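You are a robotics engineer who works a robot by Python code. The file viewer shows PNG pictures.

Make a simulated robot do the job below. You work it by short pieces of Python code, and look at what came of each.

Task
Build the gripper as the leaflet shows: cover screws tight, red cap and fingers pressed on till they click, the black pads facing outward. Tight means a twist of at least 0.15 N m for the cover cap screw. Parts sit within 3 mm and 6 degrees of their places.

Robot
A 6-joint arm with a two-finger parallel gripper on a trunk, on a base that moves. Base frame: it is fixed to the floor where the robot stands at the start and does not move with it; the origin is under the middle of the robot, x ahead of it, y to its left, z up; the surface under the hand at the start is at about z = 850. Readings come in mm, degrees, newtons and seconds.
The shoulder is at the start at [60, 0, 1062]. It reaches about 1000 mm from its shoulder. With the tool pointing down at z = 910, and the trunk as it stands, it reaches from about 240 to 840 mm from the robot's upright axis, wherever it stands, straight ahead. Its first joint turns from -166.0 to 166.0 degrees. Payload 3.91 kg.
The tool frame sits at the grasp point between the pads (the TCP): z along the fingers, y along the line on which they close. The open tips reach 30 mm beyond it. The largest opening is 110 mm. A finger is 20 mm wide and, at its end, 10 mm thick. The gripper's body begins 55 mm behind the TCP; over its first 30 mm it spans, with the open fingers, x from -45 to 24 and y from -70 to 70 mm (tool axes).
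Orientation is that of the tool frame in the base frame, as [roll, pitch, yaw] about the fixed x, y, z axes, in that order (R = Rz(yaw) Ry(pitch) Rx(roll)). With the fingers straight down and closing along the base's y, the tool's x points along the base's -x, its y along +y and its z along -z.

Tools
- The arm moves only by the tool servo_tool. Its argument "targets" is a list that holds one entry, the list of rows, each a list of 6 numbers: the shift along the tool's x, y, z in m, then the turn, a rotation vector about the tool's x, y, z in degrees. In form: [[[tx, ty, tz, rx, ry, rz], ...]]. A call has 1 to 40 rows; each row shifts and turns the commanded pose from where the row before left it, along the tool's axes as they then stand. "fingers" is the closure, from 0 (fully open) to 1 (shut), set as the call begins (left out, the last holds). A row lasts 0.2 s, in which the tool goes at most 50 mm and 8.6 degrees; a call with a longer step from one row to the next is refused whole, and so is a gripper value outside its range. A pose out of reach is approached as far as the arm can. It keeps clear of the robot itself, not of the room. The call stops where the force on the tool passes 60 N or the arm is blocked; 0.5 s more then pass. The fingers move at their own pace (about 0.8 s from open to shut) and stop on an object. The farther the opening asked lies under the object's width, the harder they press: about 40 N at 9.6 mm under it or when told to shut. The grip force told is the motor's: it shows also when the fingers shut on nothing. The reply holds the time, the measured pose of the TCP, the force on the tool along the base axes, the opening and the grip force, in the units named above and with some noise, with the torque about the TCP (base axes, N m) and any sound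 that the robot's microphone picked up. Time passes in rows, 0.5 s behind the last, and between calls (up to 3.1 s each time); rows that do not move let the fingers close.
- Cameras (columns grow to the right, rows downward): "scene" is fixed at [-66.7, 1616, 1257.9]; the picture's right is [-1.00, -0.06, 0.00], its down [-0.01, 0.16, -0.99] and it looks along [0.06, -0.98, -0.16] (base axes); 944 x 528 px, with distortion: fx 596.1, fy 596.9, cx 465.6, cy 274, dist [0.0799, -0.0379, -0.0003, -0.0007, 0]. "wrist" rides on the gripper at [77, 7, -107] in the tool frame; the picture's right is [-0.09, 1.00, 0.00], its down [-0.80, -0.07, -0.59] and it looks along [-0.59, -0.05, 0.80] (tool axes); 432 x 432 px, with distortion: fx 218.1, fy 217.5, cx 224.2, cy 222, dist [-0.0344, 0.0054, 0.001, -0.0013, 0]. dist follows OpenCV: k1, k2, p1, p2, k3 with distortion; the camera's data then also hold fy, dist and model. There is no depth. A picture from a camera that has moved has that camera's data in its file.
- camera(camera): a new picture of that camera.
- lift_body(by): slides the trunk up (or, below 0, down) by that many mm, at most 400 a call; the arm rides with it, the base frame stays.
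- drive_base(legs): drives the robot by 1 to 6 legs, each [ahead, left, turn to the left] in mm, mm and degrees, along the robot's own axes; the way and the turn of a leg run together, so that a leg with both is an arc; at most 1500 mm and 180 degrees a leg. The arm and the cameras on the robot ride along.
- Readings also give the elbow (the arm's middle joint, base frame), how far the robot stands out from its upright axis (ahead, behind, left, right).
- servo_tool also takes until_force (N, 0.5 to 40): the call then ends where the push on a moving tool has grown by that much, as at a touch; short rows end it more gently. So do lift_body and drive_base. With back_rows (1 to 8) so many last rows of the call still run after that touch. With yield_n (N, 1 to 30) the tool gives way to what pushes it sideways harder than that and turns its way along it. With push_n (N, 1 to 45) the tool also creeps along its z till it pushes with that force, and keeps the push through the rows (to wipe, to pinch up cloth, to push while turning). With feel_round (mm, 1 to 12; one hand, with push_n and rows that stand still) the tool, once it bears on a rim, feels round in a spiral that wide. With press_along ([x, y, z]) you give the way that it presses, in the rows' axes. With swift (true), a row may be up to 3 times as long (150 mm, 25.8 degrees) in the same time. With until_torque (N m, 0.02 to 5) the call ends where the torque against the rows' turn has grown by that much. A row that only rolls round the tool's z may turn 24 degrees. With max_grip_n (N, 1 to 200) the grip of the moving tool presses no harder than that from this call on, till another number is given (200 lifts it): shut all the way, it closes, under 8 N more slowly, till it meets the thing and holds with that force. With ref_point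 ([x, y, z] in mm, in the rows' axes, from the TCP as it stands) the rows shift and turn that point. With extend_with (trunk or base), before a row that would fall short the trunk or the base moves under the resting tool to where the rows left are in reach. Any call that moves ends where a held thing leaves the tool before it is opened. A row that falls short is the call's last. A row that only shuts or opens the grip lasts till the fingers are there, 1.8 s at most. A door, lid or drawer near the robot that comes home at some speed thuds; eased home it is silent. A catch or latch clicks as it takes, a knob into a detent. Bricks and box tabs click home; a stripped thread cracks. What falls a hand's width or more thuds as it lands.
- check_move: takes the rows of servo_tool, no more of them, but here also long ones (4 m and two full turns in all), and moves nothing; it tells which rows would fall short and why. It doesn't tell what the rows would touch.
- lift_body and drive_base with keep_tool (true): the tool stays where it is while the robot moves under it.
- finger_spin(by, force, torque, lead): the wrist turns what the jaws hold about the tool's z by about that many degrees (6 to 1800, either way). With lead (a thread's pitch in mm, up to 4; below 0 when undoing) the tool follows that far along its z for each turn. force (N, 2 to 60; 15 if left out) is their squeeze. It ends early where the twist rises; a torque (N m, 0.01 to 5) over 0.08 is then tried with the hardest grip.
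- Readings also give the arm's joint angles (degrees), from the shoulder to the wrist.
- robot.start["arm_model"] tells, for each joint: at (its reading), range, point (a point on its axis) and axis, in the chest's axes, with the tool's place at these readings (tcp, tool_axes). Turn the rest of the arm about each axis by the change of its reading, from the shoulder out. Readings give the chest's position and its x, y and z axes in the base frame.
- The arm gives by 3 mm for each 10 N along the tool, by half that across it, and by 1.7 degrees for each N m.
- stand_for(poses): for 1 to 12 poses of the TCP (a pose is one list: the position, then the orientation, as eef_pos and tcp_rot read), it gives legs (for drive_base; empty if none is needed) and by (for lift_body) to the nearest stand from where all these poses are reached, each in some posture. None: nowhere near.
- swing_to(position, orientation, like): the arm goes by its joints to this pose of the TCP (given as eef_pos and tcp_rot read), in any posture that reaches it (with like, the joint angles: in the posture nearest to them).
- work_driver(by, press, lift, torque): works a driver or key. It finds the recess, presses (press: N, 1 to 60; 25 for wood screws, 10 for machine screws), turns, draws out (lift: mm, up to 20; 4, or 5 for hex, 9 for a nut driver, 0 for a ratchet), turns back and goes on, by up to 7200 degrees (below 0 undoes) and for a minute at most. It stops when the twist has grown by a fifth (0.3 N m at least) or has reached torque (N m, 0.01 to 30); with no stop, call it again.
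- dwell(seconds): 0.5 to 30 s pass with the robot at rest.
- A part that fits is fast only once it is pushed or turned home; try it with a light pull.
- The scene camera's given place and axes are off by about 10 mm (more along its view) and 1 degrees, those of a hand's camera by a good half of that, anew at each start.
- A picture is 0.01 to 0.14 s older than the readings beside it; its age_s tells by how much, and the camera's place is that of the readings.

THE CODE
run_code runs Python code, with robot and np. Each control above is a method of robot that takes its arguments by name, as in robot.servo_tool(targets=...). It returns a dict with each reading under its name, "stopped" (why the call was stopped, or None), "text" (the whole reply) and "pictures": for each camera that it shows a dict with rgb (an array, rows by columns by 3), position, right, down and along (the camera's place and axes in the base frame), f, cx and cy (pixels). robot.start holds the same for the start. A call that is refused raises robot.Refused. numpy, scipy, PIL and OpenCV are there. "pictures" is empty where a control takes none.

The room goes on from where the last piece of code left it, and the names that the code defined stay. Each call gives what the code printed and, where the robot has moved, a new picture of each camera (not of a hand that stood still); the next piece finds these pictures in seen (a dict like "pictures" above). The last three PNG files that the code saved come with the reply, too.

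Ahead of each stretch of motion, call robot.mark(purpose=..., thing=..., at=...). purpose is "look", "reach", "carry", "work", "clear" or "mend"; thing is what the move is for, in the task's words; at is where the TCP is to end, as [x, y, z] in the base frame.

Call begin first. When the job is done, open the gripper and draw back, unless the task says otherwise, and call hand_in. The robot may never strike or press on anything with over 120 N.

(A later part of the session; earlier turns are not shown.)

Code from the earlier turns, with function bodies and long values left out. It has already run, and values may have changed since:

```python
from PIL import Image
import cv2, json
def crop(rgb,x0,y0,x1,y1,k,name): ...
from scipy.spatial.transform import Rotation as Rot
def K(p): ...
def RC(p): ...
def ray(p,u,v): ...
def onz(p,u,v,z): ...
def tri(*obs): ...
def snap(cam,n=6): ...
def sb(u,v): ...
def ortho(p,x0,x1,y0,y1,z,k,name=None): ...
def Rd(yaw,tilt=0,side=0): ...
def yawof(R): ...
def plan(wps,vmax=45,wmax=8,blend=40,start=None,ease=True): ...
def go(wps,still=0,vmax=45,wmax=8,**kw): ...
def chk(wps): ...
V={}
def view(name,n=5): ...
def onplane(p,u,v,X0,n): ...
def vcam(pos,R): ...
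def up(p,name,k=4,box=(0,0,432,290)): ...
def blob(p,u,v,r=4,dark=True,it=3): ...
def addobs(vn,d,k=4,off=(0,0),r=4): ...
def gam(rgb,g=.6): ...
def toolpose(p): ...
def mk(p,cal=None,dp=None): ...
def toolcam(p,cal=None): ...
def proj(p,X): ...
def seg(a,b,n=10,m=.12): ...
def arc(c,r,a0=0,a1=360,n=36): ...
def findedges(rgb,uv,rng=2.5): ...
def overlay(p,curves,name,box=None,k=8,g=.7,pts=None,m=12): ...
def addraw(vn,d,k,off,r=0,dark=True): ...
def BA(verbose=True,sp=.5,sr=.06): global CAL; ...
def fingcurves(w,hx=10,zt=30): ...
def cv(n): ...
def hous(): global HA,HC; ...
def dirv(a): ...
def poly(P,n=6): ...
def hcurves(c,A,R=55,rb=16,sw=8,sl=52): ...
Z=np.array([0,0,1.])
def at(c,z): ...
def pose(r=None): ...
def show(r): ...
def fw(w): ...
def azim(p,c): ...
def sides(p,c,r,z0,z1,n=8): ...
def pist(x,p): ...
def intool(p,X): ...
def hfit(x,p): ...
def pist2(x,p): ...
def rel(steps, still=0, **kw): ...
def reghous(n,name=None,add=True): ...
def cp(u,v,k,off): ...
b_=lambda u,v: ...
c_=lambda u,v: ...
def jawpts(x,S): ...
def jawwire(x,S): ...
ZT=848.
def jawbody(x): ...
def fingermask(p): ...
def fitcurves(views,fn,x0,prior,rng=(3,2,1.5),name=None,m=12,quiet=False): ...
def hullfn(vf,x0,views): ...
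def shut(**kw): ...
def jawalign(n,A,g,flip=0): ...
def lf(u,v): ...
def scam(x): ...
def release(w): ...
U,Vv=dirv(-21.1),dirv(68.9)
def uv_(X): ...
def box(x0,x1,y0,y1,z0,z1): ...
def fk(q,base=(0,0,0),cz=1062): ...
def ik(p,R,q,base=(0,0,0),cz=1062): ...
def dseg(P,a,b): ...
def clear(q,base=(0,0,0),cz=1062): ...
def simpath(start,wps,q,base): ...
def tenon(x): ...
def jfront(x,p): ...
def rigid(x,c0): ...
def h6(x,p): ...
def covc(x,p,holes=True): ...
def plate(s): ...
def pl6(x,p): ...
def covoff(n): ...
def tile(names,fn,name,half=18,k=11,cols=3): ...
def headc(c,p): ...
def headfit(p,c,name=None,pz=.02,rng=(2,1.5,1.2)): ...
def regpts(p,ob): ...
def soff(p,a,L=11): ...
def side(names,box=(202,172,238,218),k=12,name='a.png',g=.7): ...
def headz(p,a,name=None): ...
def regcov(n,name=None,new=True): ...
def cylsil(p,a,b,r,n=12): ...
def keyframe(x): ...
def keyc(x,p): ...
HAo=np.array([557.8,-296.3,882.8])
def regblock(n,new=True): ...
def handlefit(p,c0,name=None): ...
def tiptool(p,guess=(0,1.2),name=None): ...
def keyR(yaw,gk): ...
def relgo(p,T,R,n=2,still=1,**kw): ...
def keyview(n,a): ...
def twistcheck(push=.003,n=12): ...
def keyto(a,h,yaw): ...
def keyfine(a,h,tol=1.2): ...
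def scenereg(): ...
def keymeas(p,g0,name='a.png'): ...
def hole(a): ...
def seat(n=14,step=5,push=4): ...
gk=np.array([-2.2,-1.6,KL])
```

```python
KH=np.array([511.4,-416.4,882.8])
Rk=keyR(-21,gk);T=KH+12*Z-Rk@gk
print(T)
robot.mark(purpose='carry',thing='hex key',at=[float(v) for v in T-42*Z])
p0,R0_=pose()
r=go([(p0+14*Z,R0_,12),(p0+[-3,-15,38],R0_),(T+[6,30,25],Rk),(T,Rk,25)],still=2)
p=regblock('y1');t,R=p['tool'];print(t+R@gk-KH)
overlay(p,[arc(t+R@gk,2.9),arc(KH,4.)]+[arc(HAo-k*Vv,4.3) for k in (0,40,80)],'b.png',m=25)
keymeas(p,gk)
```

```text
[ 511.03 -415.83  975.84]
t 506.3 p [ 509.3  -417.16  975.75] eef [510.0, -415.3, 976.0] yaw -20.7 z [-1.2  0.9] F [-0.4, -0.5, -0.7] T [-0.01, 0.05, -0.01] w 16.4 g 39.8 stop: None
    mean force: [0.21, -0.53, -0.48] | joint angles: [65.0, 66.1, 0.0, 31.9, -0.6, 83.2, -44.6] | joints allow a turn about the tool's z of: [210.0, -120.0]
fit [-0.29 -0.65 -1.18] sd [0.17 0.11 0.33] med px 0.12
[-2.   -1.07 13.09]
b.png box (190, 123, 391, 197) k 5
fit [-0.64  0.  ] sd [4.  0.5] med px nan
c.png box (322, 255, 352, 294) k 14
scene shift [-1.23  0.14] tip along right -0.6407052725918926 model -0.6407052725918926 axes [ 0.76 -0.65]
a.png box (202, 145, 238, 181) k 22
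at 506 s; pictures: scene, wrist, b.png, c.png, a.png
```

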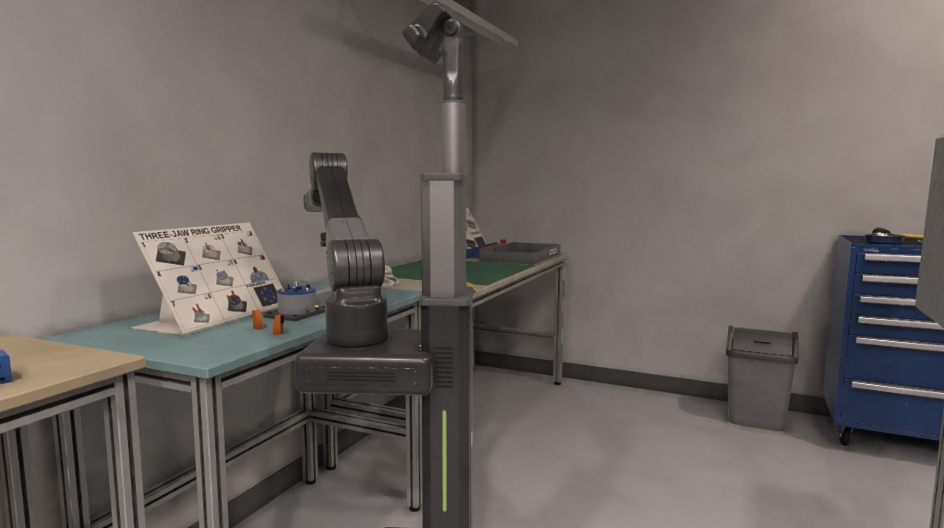

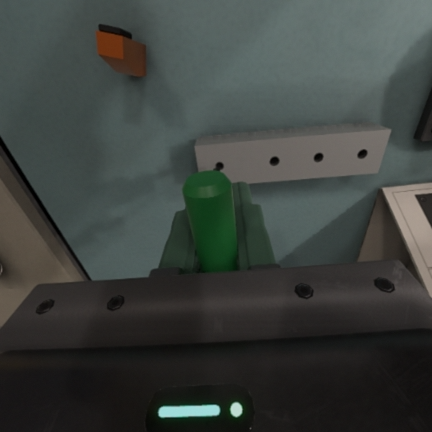

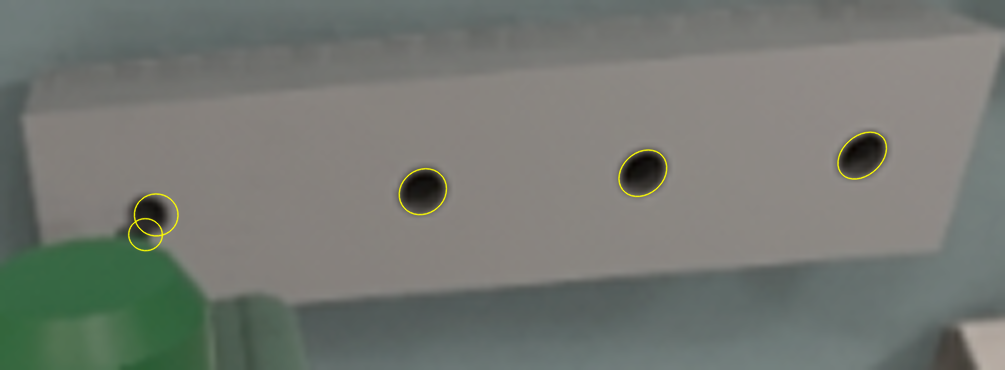

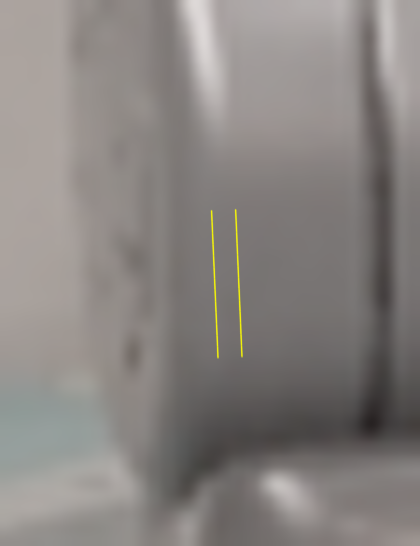

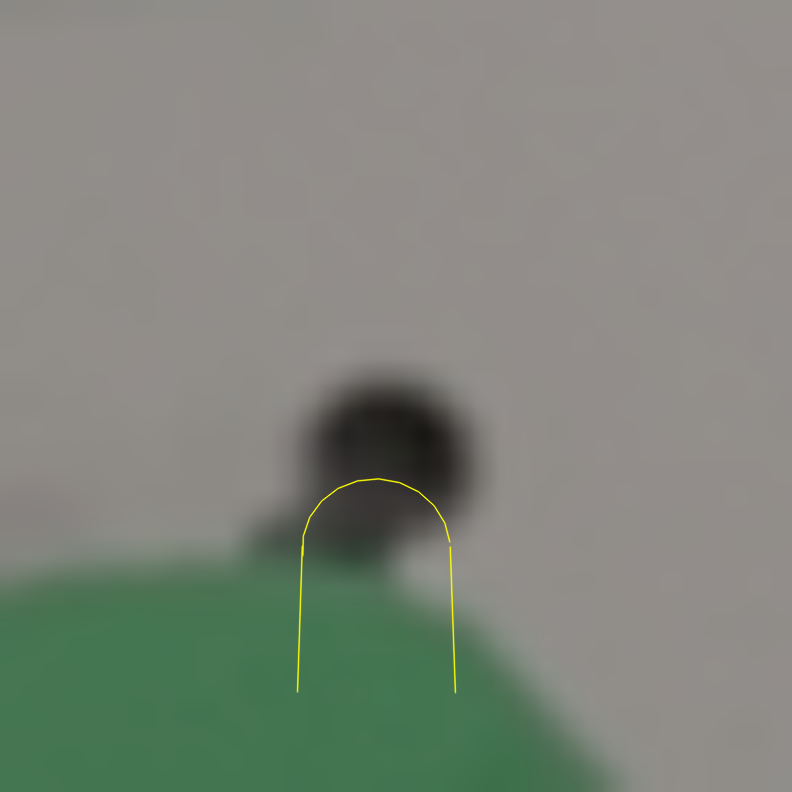

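```python
view('y1',16);p=regblock('y1',new=False);t,R=p['tool']
side(['x6','x7','x8','y1'],box=(205,152,233,180),k=14,g=.6,name='a.png')
hc=onz(p,*cp(388,460,22,(202,145)),882.8);print(hc,intool(p,hc))
side(['x7','y1'],box=(175,160,265,275),k=7,g=.6,name='b.png')
np.set_printoptions(linewidth=200)
print(V['y1']['rgb'][160:174,210:226,0])
```

```text
fit [-0.29 -0.65 -1.19] sd [0.17 0.11 0.33] med px 0.11
[ 510.67 -417.65  882.8 ] [-3.78 -1.42 94.07]
[[97 97 96 97 97 97 97 97 97 97 97 97 97 97 97 98]
 [97 96 96 96 96 96 97 94 87 84 86 92 96 97 97 97]
 [96 96 95 95 96 95 86 65 49 43 48 61 83 96 97 97]
 [95 95 95 95 95 88 62 31 15 11 14 26 54 84 97 97]
 [94 93 93 93 91 72 37 14 11  9  7  8 27 63 92 97]
 [93 92 92 92 88 65 31 14 13 11  9  7 18 54 89 97]
 [93 93 93 93 88 66 34 19 15 14 11  9 18 52 88 97]
 [92 92 92 91 84 61 34 24 19 18 18 17 28 60 90 97]
 [91 91 89 76 59 42 28 22 20 21 28 34 51 79 95 97]
 [85 84 80 51 34 29 23 18 17 24 46 63 79 94 97 97]
 [58 58 55 39 32 30 26 21 21 36 73 91 95 98 97 97]
 [36 36 35 33 33 33 33 34 34 41 69 88 93 95 96 97]
 [29 29 29 29 30 30 30 31 31 34 44 60 73 84 92 95]
 [28 28 28 28 28 28 28 28 29 29 31 35 43 59 80 92]]
at 506 s; pictures: a.png, b.png
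```

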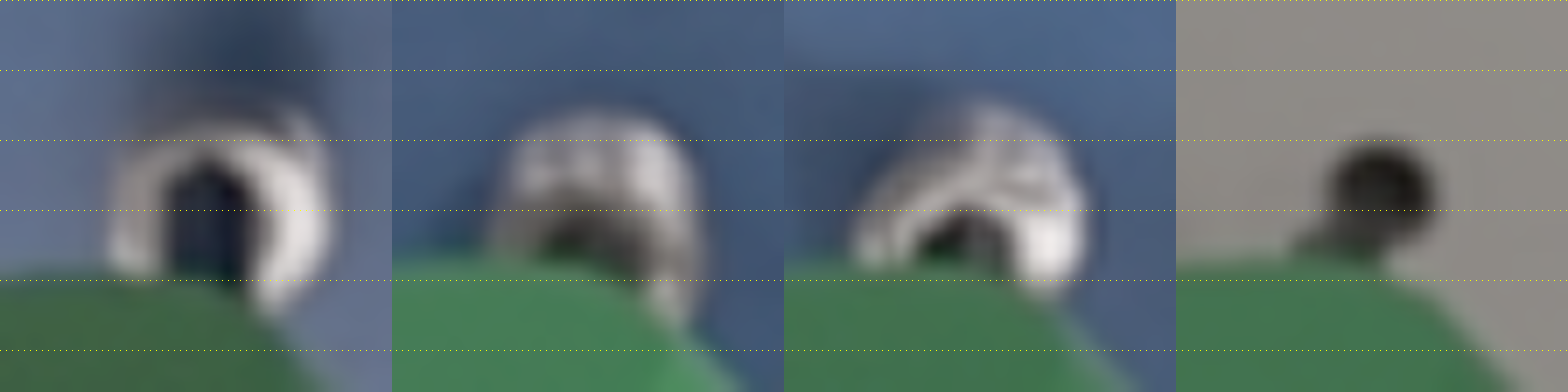

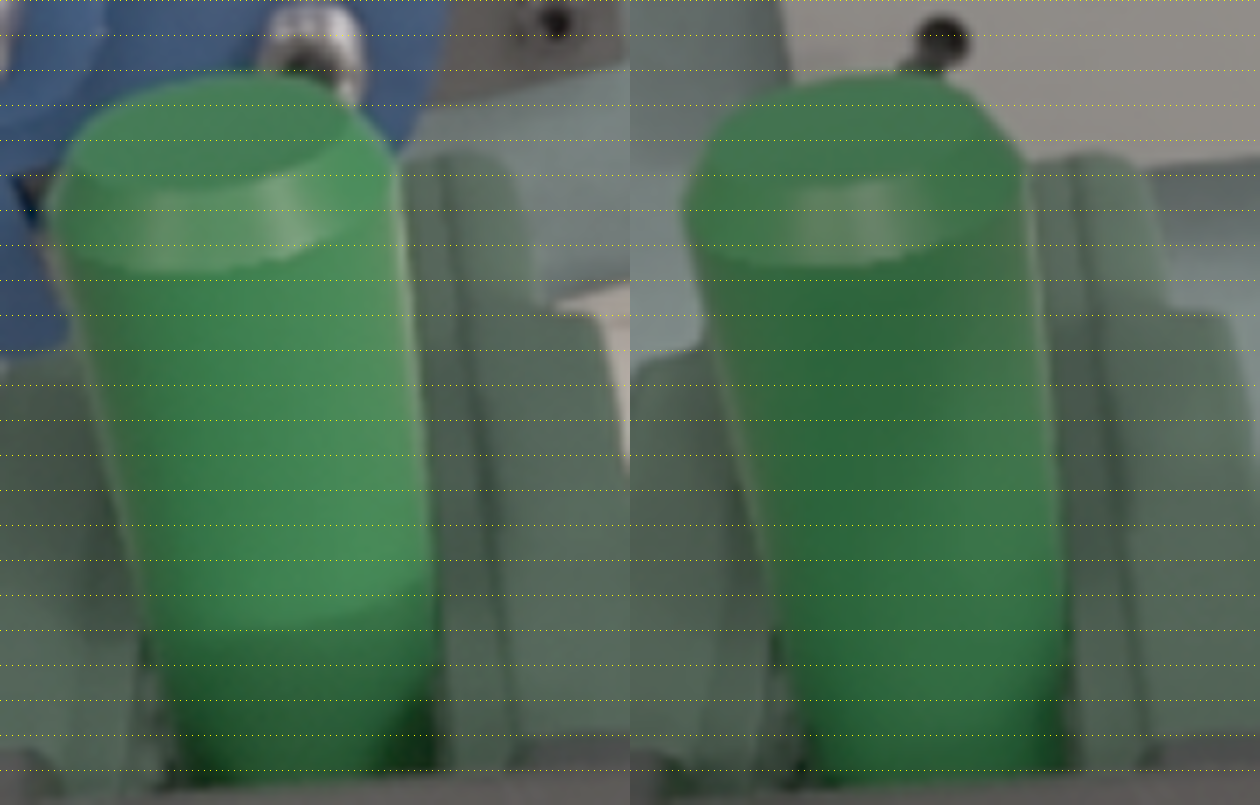

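```python
tc=toolcam(p);gk=onz(tc,216.2,169.9,81.);print(gk)
KH=hc.copy();Rk=keyR(-21,gk);T=KH+3*Z-Rk@gk;print(T-t)
r=relgo(p,T,Rk,still=2)
view('y2',12);p=regblock('y2',new=False);t,R=p['tool'];print(t+R@gk-KH)
overlay(p,[arc(t+R@gk,2.9),arc(KH,3.6)],'b.png',box=(202,145,238,181),k=22,g=.6)
```

```text
[-2.4  -3.71 81.  ]
[  0.86  -0.06 -10.03]
t 507.3 p [ 512.09 -415.65  968.31] eef [511.9, -416.2, 966.3] yaw -21.1 z [-0.1  2.3] F [0.1, 0.1, -0.6] T [0.05, 0.0, 0.01] w 16.4 g 39.9 stop: None
    mean force: [0.01, 0.23, -0.49] | joint angles: [65.3, 67.1, 0.0, 31.1, 0.9, 83.9, -44.7] | joints allow a turn about the tool's z of: [210.0, -120.0]
fit [ 0.64 -0.18  0.46] sd [0.17 0.11 0.31] med px 0.12
[1.56 1.12 3.94]
b.png box (202, 145, 238, 181) k 22
at 507 s; pictures: scene, wrist, b.png
```

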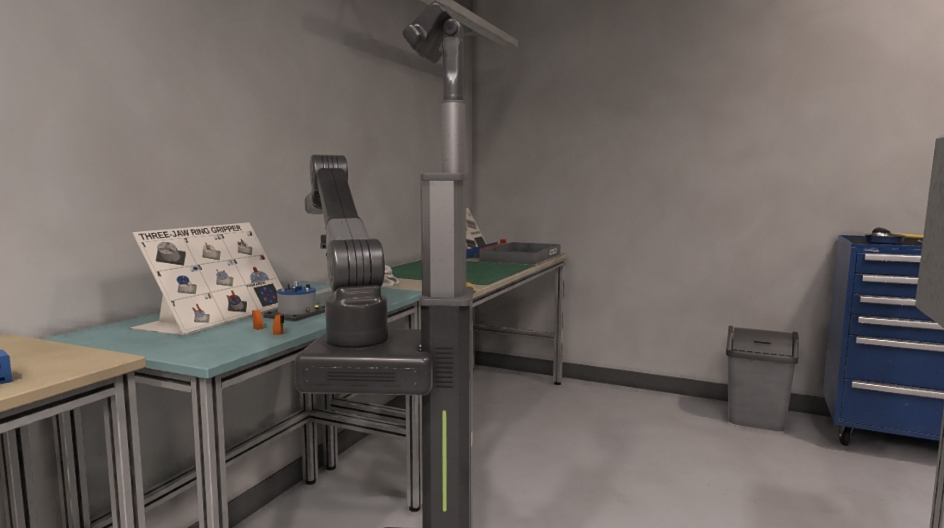

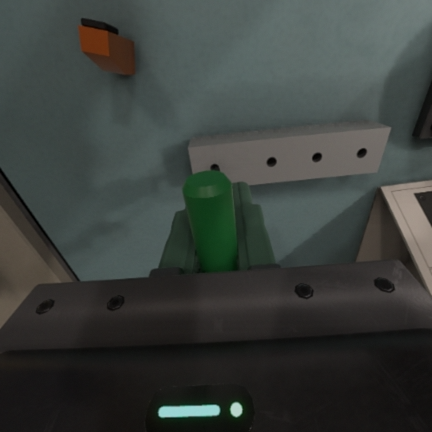

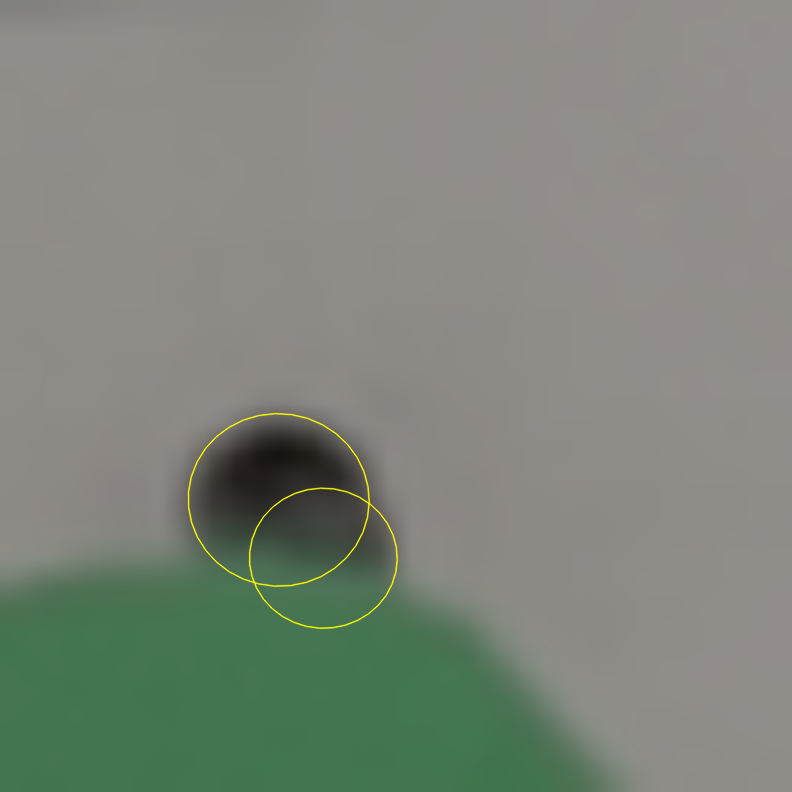

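```python
r=rel([(-1.5,-1.15,-.7,2),(0,0,-6,4),(0,0,-27,6)],until_force=4)
view('y3',8);p=regblock('y3',new=False);t,R=p['tool'];print(t,t+R@gk-KH)
overlay(p,[arc(t+R@gk,2.9),arc(KH,3.6)],'b.png',box=(202,145,238,181),k=22,g=.6)
```

```text
t 510.1 p [ 508.53 -415.58  932.34] eef [509.8, -415.2, 932.7] yaw -21.0 z [0.  2.3] F [1.4, -0.1, -0.5] T [-0.06, -0.11, 0.04] w 16.4 g 40.3 stop: None
    joint angles: [65.4, 68.8, 0.0, 33.2, 0.9, 80.0, -44.9] | joints allow a turn about the tool's z of: [210.0, -120.0]
fit [-0.95 -0.54 -0.79] sd [0.14 0.08 0.21] med px 0.08
[ 509.48 -415.04  933.14] [ -0.26   1.53 -30.77]
b.png box (202, 145, 238, 181) k 22
at 510 s; pictures: scene, wrist, b.png
```

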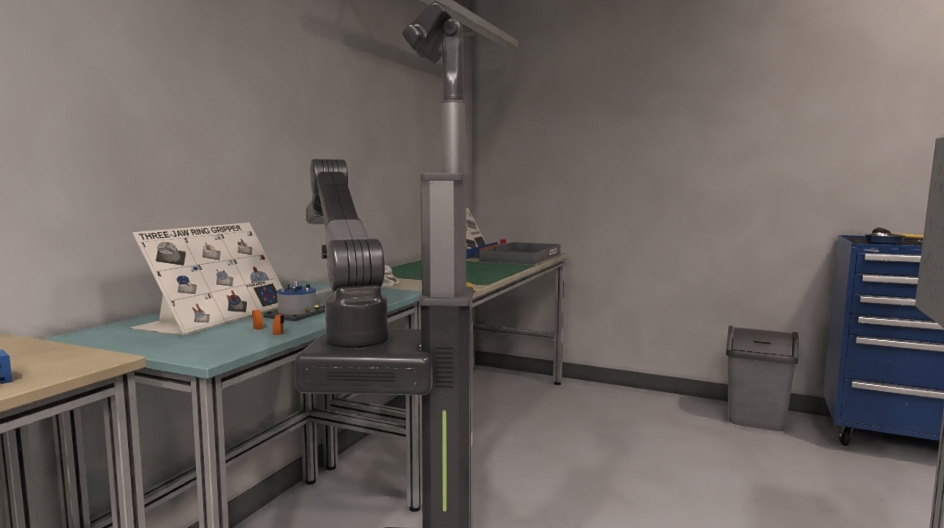

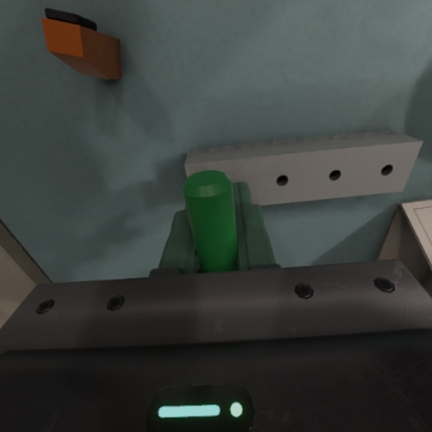

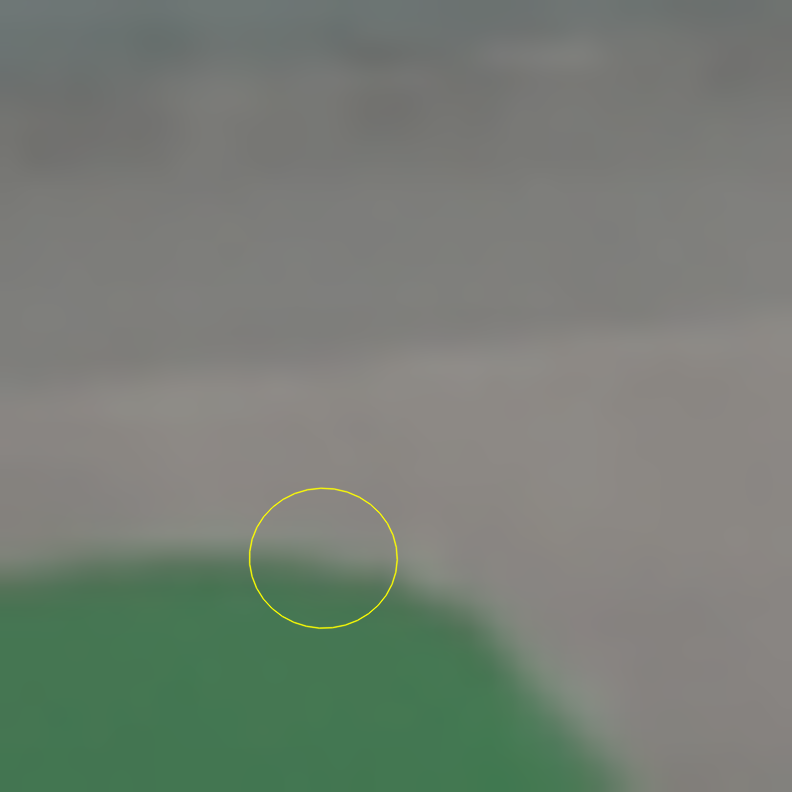

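```python
def seenin(X,names=None,maxd=420):
    out=[]
    for n in (names or V):
        try: p=cv(n)
        except Exception as e: continue
        d=X-p['position']
        if d@p['along']<30: continue
        u=proj(p,X)[0];D=np.linalg.norm(d)
        if (d@p['along'])/D<.58: continue
        if 12<u[0]<420 and 12<u[1]<420 and D<maxd and not fingermask(p)[int(u[1]),int(u[0])]: out.append((round(D),n,u.round()))
    return sorted(out)
def mont(X,names,name,mm=30,S=300,cols=5,g=.6,curves=None):
    ims=[]
    for n in names:
        p=cv(n);u=proj(p,X)[0];h=mm*218/((X-p['position'])@p['along']);k=S/(2*h)
        M=np.array([[k,0,S/2-k*u[0]],[0,k,S/2-k*u[1]]]);im=cv2.warpAffine(gam(p['rgb'],g),M,(S,S),flags=cv2.INTER_CUBIC)
        if curves:
            for c in curves(p):
                q=((proj(p,c)@M[:,:2].T+M[:,2])*16).round().astype(np.int32);cv2.polylines(im,[q],False,(255,255,0),1,cv2.LINE_AA,4)
        cv2.putText(im,n,(4,16),0,.6,(255,255,255),1);ims.append(im)
    while len(ims)%cols: ims.append(np.zeros_like(ims[0]))
    Image.fromarray(np.vstack([np.hstack(ims[i:i+cols]) for i in range(0,len(ims),cols)])).save(name)
X=np.array([349,-280,858.]);L=seenin(X);print(L)
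mont(X,[l[1] for l in L[:15]],'a.png')
im=gam(V['leaf']['rgb'],.8);Image.fromarray(im).resize((1296,1296),Image.BICUBIC).save('b.png')
```

```text
[(342, 'a2', array([142.,  40.])), (343, 'a1', array([142.,  39.])), (353, 'v8', array([ 28., 158.])), (378, 'v7', array([349., 232.])), (386, 'j3', array([ 76., 266.])), (413, 'x5', array([397., 232.]))]
at 510 s; pictures: a.png, b.png
```

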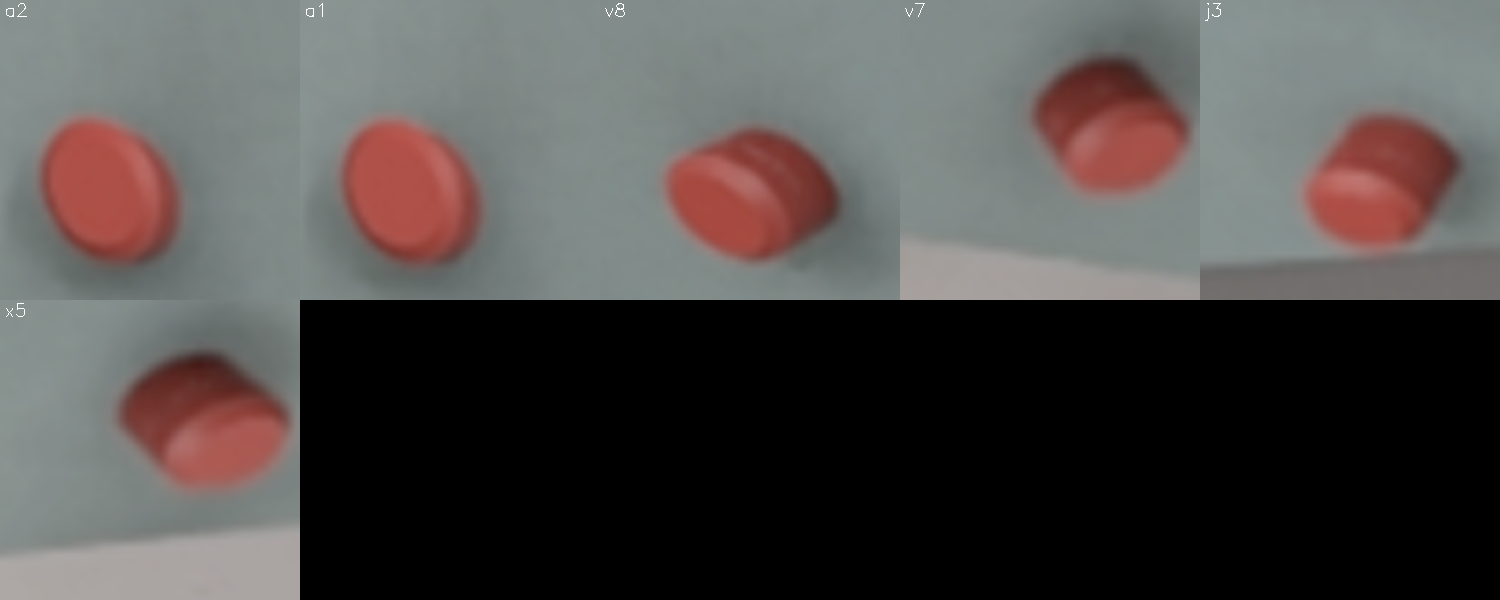

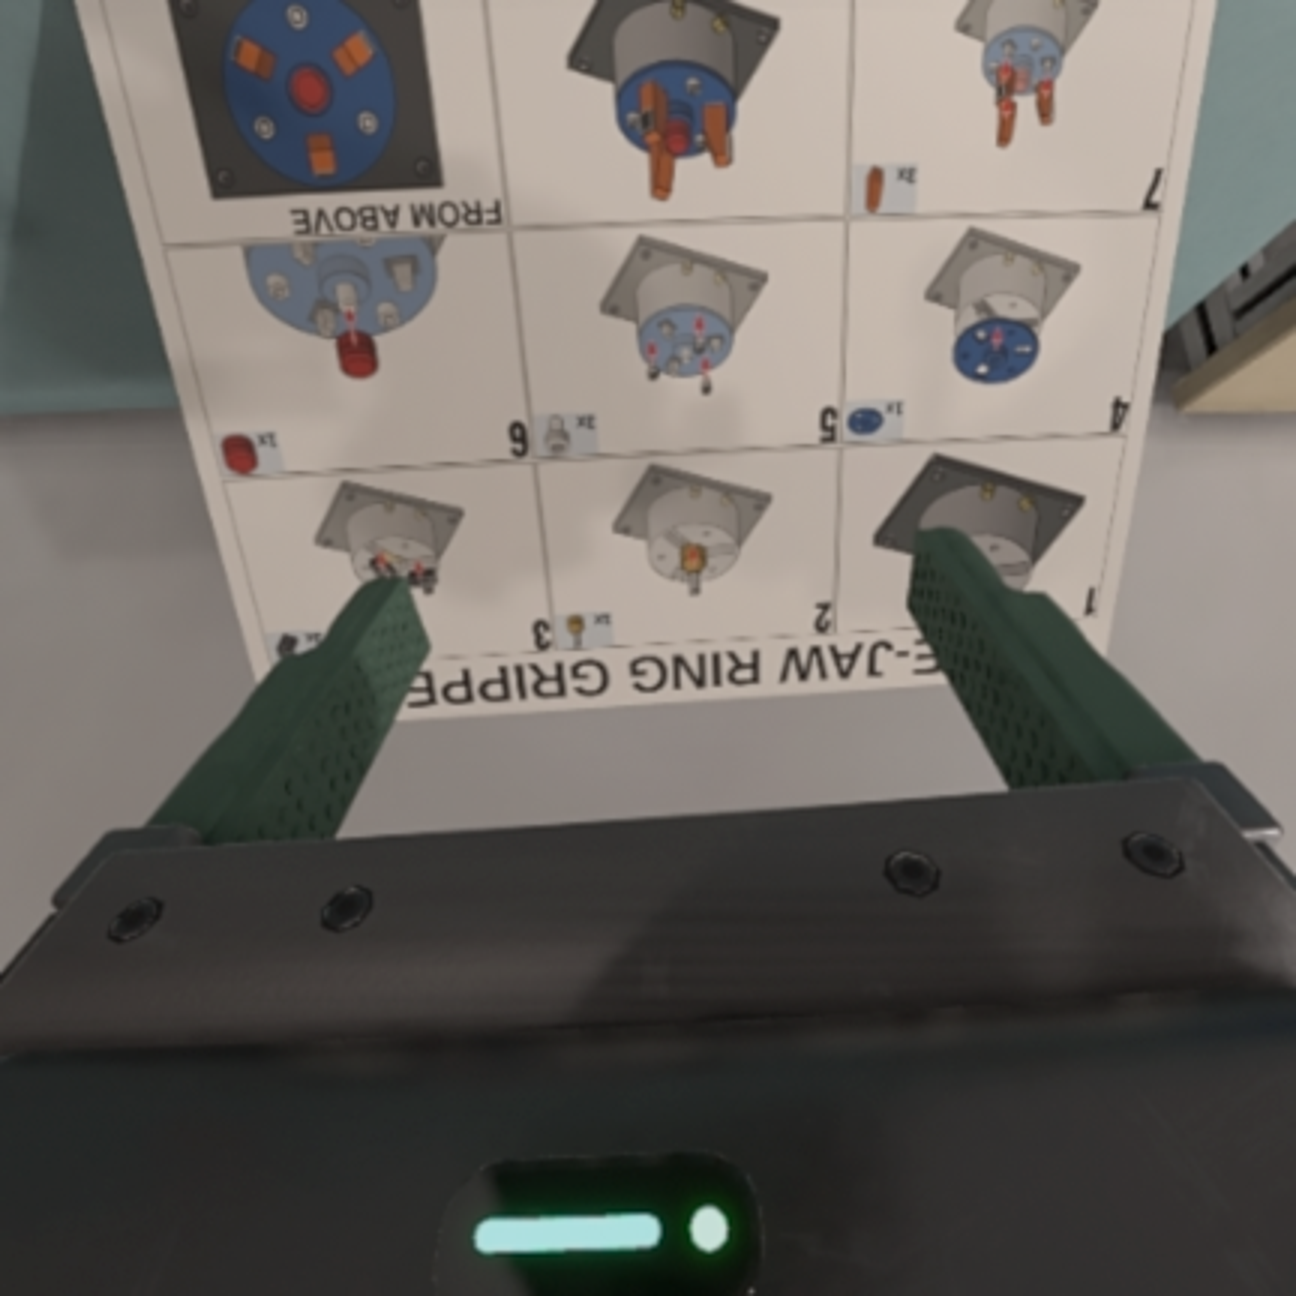

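```python
def redc(p,X,h=22):
    u=proj(p,X)[0].round().astype(int);x0,y0=max(0,u[0]-h),max(0,u[1]-h);a=p['rgb'][y0:u[1]+h,x0:u[0]+h].astype(float);m=a[...,0]>1.25*a[...,1]
    ys,xs=np.nonzero(m);return xs.mean()+x0,ys.mean()+y0
ns=['a1','v8','v7','j3','x5'];Xc,e=tri(*[(cv(n),*redc(cv(n),X)) for n in ns]);print(Xc,e)
def capc(p,c,r=13,h=20,ch=2.5):
    a=azim(p,c);return [arc(c,r,a-80,a+80,12),arc(c+(h-ch)*Z,r,a+95,a+150,6),arc(c+(h-ch)*Z,r,a-150,a-95,6),arc(c+(h-ch)*Z,r,a-70,a+70,10)]+cylsil(p,c+2*Z,c+(h-ch-1)*Z,r,5)
x=fitcurves([cv(n) for n in ns[1:]],lambda x,p:capc(p,np.array([x[0],x[1],ZT]),x[2],x[3]),[Xc[0],Xc[1],13,22],[5,5,2,5],rng=(3,2,1.5))
CAP=np.array([x[0],x[1],ZT])
mont(CAP+10*Z,ns,'a.png',curves=lambda p:capc(p,CAP,x[2],x[3]))
FX={'A':np.array([601,41,873.]),'B':np.array([522,92,873.]),'C':np.array([404,-431,873.])}
for k in FX: print(k,[(l[0],l[1]) for l in seenin(FX[k])])
mont(FX['C'],[l[1] for l in seenin(FX['C'])[:12]],'b.png',mm=45,S=375,cols=4)
mont(FX['A'],[l[1] for l in seenin(FX['A'])[:60:3]],'c.png',mm=45,S=300,cols=5)
```

```text
[ 350.85 -291.56  857.16] [0.44, 0.25, 0.84, 0.19, 0.82]
fit [ 350.74 -292.07   11.77   17.67] sd [0.09 0.12 0.05 0.14] med px 0.20
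A [(170, 'j2'), (191, 'j1'), (263, 't7'), (264, 't8'), (266, 'x7'), (267, 'u7'), (268, 'l6'), (274, 'x1'), (282, 'c3'), (282, 'v8'), (290, 'p3'), (293, 'x2'), (300, 'v7'), (302, 'x5'), (311, 'v6'), (312, 's8'), (318, 'x3'), (319, 'v5'), (341, 'x10'), (344, 'x9'), (357, 'x8'), (361, 'kx')]
B [(131, 'j2'), (156, 'j1'), (339, 'v7'), (347, 'x2'), (348, 'x4'), (357, 'x5'), (379, 'x8'), (383, 'kx')]
C [(170, 'v4'), (170, 'y3'), (171, 'v3'), (179, 'v2'), (203, 'y2'), (213, 'y1'), (249, 'v1'), (385, 'a1'), (385, 'a2')]
at 510 s; pictures: a.png, b.png, c.png
```

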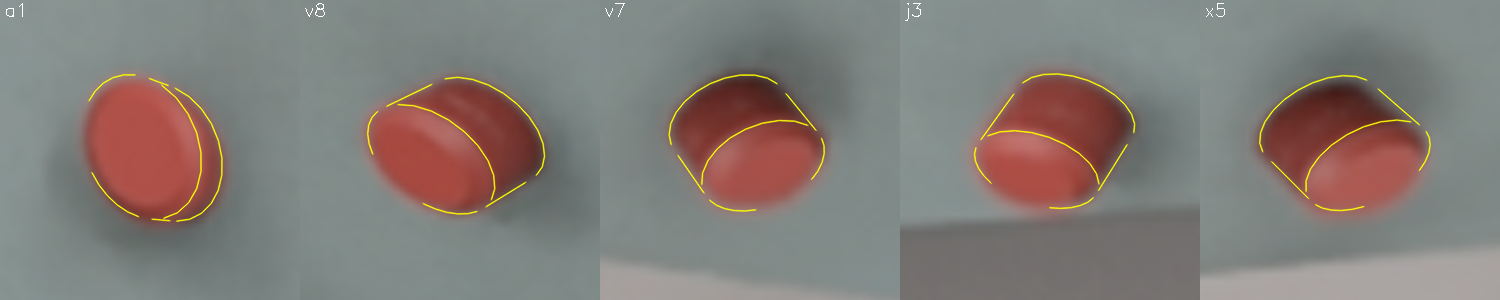

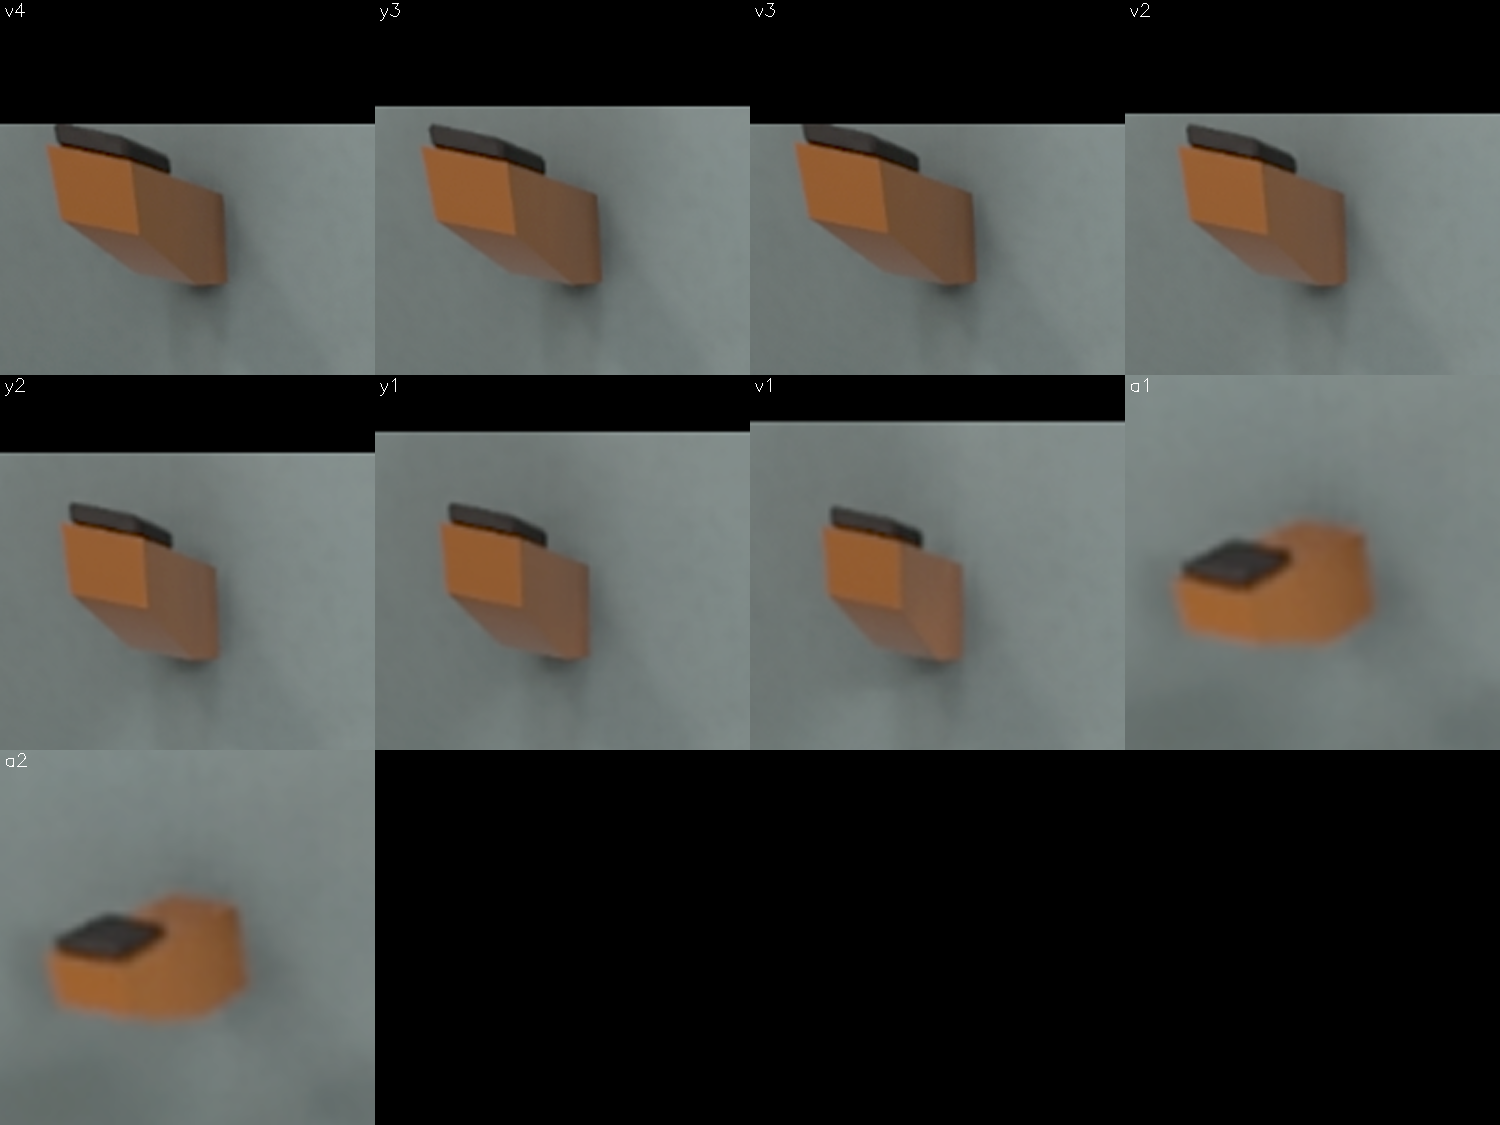

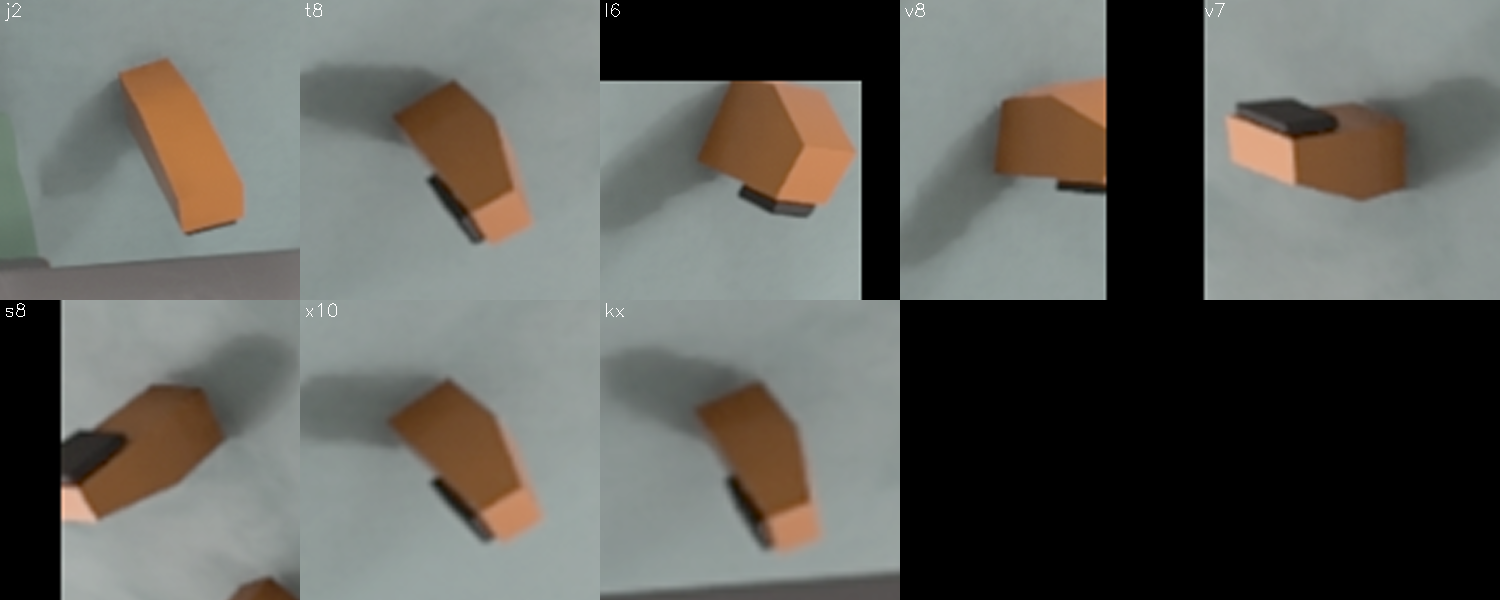

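```python
def mp(X,n,u,v,mm,S):
    p=cv(n);c=proj(p,X)[0];h=mm*218/((X-p['position'])@p['along']);k=S/(2*h);return p,c[0]+(u%S-S/2)/k,c[1]+(v%S-S/2)/k
# finger A corners
fa=lambda n,u,v:mp(FX['A'],n,u,v,45,300)
print('A base pad-side',onz(*fa('t8',394,118),ZT),'base inner',onz(*fa('t8',455,81),ZT))
print('A top',tri(fa('t8',514,190),fa('l6',804,146),fa('j2',180,205)),tri(fa('t8',534,224),fa('l6',856,151),fa('j2',243,187)),tri(fa('t8',470,211),fa('l6',777,200),fa('j2',183,232)))
fc=lambda n,u,v:mp(FX['C'],n,u,v,45,375)
print('C base',onz(*fc('y3',597,194),ZT),onz(*fc('y3',602,283),ZT))
print('C top',tri(fc('y3',507,165),fc('a1',1253,597)),tri(fc('y3',423,147),fc('a1',1174,582)),tri(fc('y3',514,234),fc('a1',1259,643)))
mont(FX['B'],[l[1] for l in seenin(FX['B'])[:8]],'c.png',mm=45,S=375,cols=4)
```

```text
A base pad-side [606.    37.08 848.  ] base inner [588.42  48.84 848.  ]
A top (array([596.02,  42.08, 900.71]), [0.8, 0.75, 1.53]) (array([604.56,  55.27, 900.79]), [0.51, 0.79, 1.29]) (array([606.26,  35.85, 899.66]), [1.0, 0.04, 1.03])
C base [ 403.06 -430.51  848.  ] [ 420.99 -444.    848.  ]
C top (array([ 404.1 , -429.81,  900.89]), [0.58, 0.58]) (array([ 394.32, -442.35,  901.5 ]), [0.04, 0.04]) (array([ 412.63, -437.69,  899.79]), [0.37, 0.37])
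at 510 s; pictures: c.png
```

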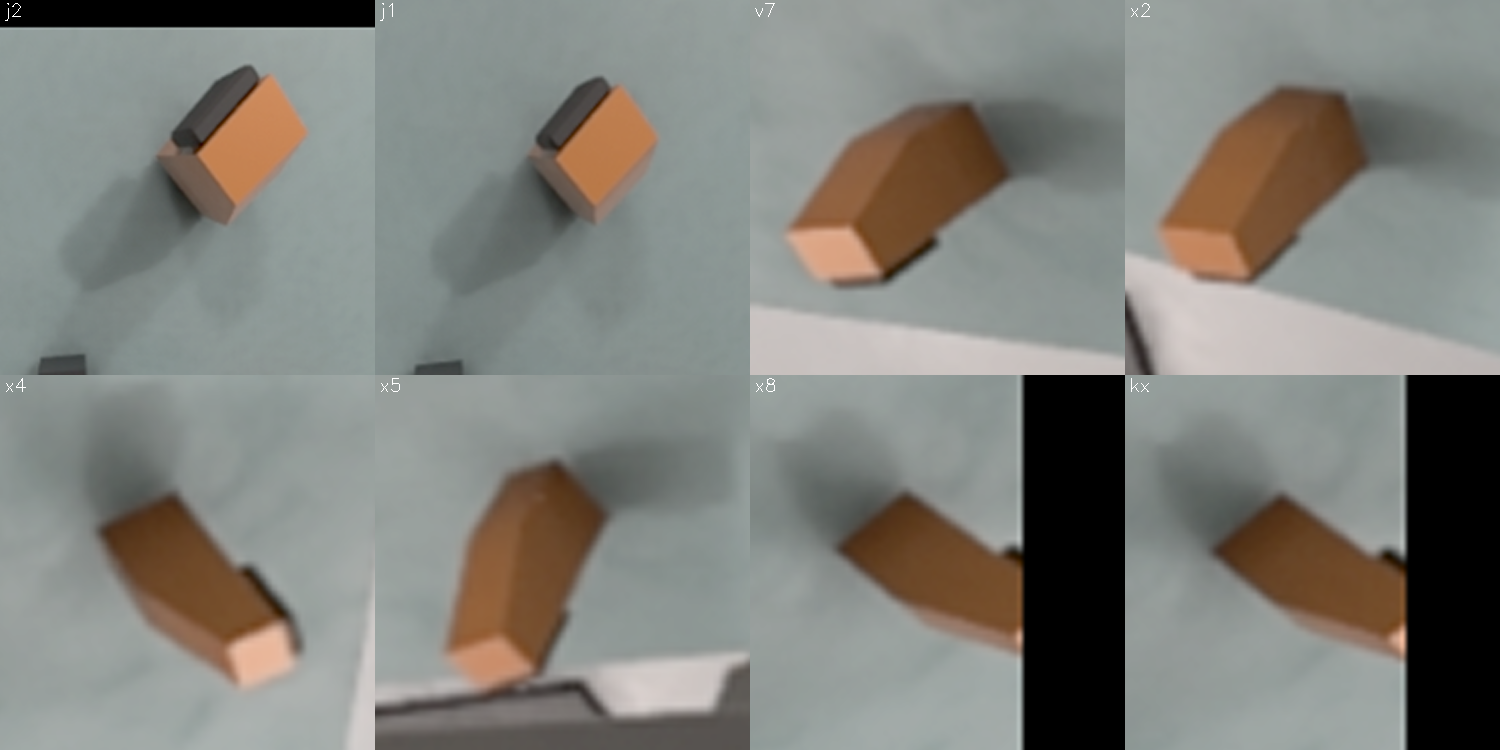

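```python
def Rz(a): return Rot.from_euler('z',a,degrees=True).as_matrix()
def prism(prof,w):
    n=len(prof);P=np.array([(x,s*w/2,z) for s in(1,-1) for x,z in prof],float);F=[list(range(n)),list(range(n,2*n))]+[[i,(i+1)%n,(i+1)%n+n,i+n] for i in range(n)]
    c=P.mean(0);N=[]
    for f in F:
        nn=np.cross(P[f[1]]-P[f[0]],P[f[2]]-P[f[1]]);nn/=np.linalg.norm(nn);N.append(nn*np.sign(nn@(P[f[0]]-c)))
    return P,F,np.array(N)
FD=np.array([22,16,52,20,12.])
def fbody(d): L,W,H,Hk,Lt=d;return prism([(L/2,0),(L/2,H),(L/2-Lt,H),(-L/2,Hk),(-L/2,0)],W)
def fpad(d): L,W,H,Hk,Lt=d;return prism([(L/2,H-22),(L/2+3,H-22),(L/2+3,H-2),(L/2,H-2)],14)
def visedges(p,c,R,d):
    P,F,N=fbody(d);cam=R.T@(p['position']-c);vis=[(cam-P[f[0]])@n/np.linalg.norm(cam) for f,n in zip(F,N)];E={}
    for f,v in zip(F,vis):
        for i,j in zip(f,f[1:]+f[:1]): E.setdefault((min(i,j),max(i,j)),[]).append(v)
    return [e for e,v in E.items() if max(v)>0 and not(0<min(v)<.1)]
def fcurves(p,c,R,d,E=None,m=.15):
    P=fbody(d)[0]@R.T+c;return [seg(P[i],P[j],8,m) for i,j in (E or visedges(p,c,R,d))]
def fpadc(c,R,d):
    P=fpad(d)[0]@R.T+c;return [P[[1,2,6,5,1]]]
fb=lambda n,u,v:mp(FX['B'],n,u,v,45,375)
b1,b2,b3,b4=[onz(*fb('j2',*u),900.) for u in((197,152),(272,75),(307,132),(233,207))];print(b1,b2,b3,b4)
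dB=(b1+b2-b3-b4);aB=np.degrees(np.arctan2(dB[1],dB[0]));cB=(b1+b2)/2-11*dirv(aB)
FP={'A':[601.6,49.6,-33.7],'B':[cB[0],cB[1],aB],'C':[407.2,-443.7,143]}
VS={'A':['j2','j1','t8','l6','v7','x10','x2','x5'],'B':['j2','j1','v7','x2','x4','x5'],'C':['y3','y2','y1','v1','a1']}
for k,nm in zip('ABC','abc'):
    vs=[cv(n) for n in VS[k]];x0=FP[k];Es={id(p):visedges(p,np.array([x0[0],x0[1],ZT]),Rz(x0[2]),FD) for p in vs}
    x=fitcurves(vs,lambda x,p:fcurves(p,np.array([x[0],x[1],x[3]]),Rz(x[2]),x[4:],Es[id(p)]),np.r_[x0,ZT,FD],[3,3,5,1,1,1,2,3,2],rng=(2.5,2,1.5));FP[k]=list(x[:3])
    c=np.array([x[0],x[1],x[3]]);mont(c+26*Z,VS[k],nm+'.png',mm=42,S=375,cols=4,curves=lambda p:fcurves(p,c,Rz(x[2]),x[4:],m=0)+fpadc(c,Rz(x[2]),x[4:]))
```

```text
[513.95  94.79 900.  ] [516.7  110.54 900.  ] [528.12 109.03 900.  ] [526.02  92.51 900.  ]
fit [601.65  49.03 -34.24 847.39  21.8   16.18  51.96  22.28  12.07] sd [0.04 0.04 0.18 0.12 0.09 0.07 0.14 0.4  0.08] med px 0.30
fit [525.93 101.12 172.97 848.28  22.07  16.25  51.9   18.39  12.13] sd [0.04 0.03 0.19 0.15 0.08 0.05 0.17 0.33 0.12] med px 0.34
fit [ 406.69 -443.41  142.68  848.07   22.18   16.04   52.07   24.31   12.19] sd [0.05 0.07 0.2  0.27 0.06 0.07 0.21 0.33 0.05] med px 0.21
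at 510 s; pictures: a.png, b.png, c.png
```

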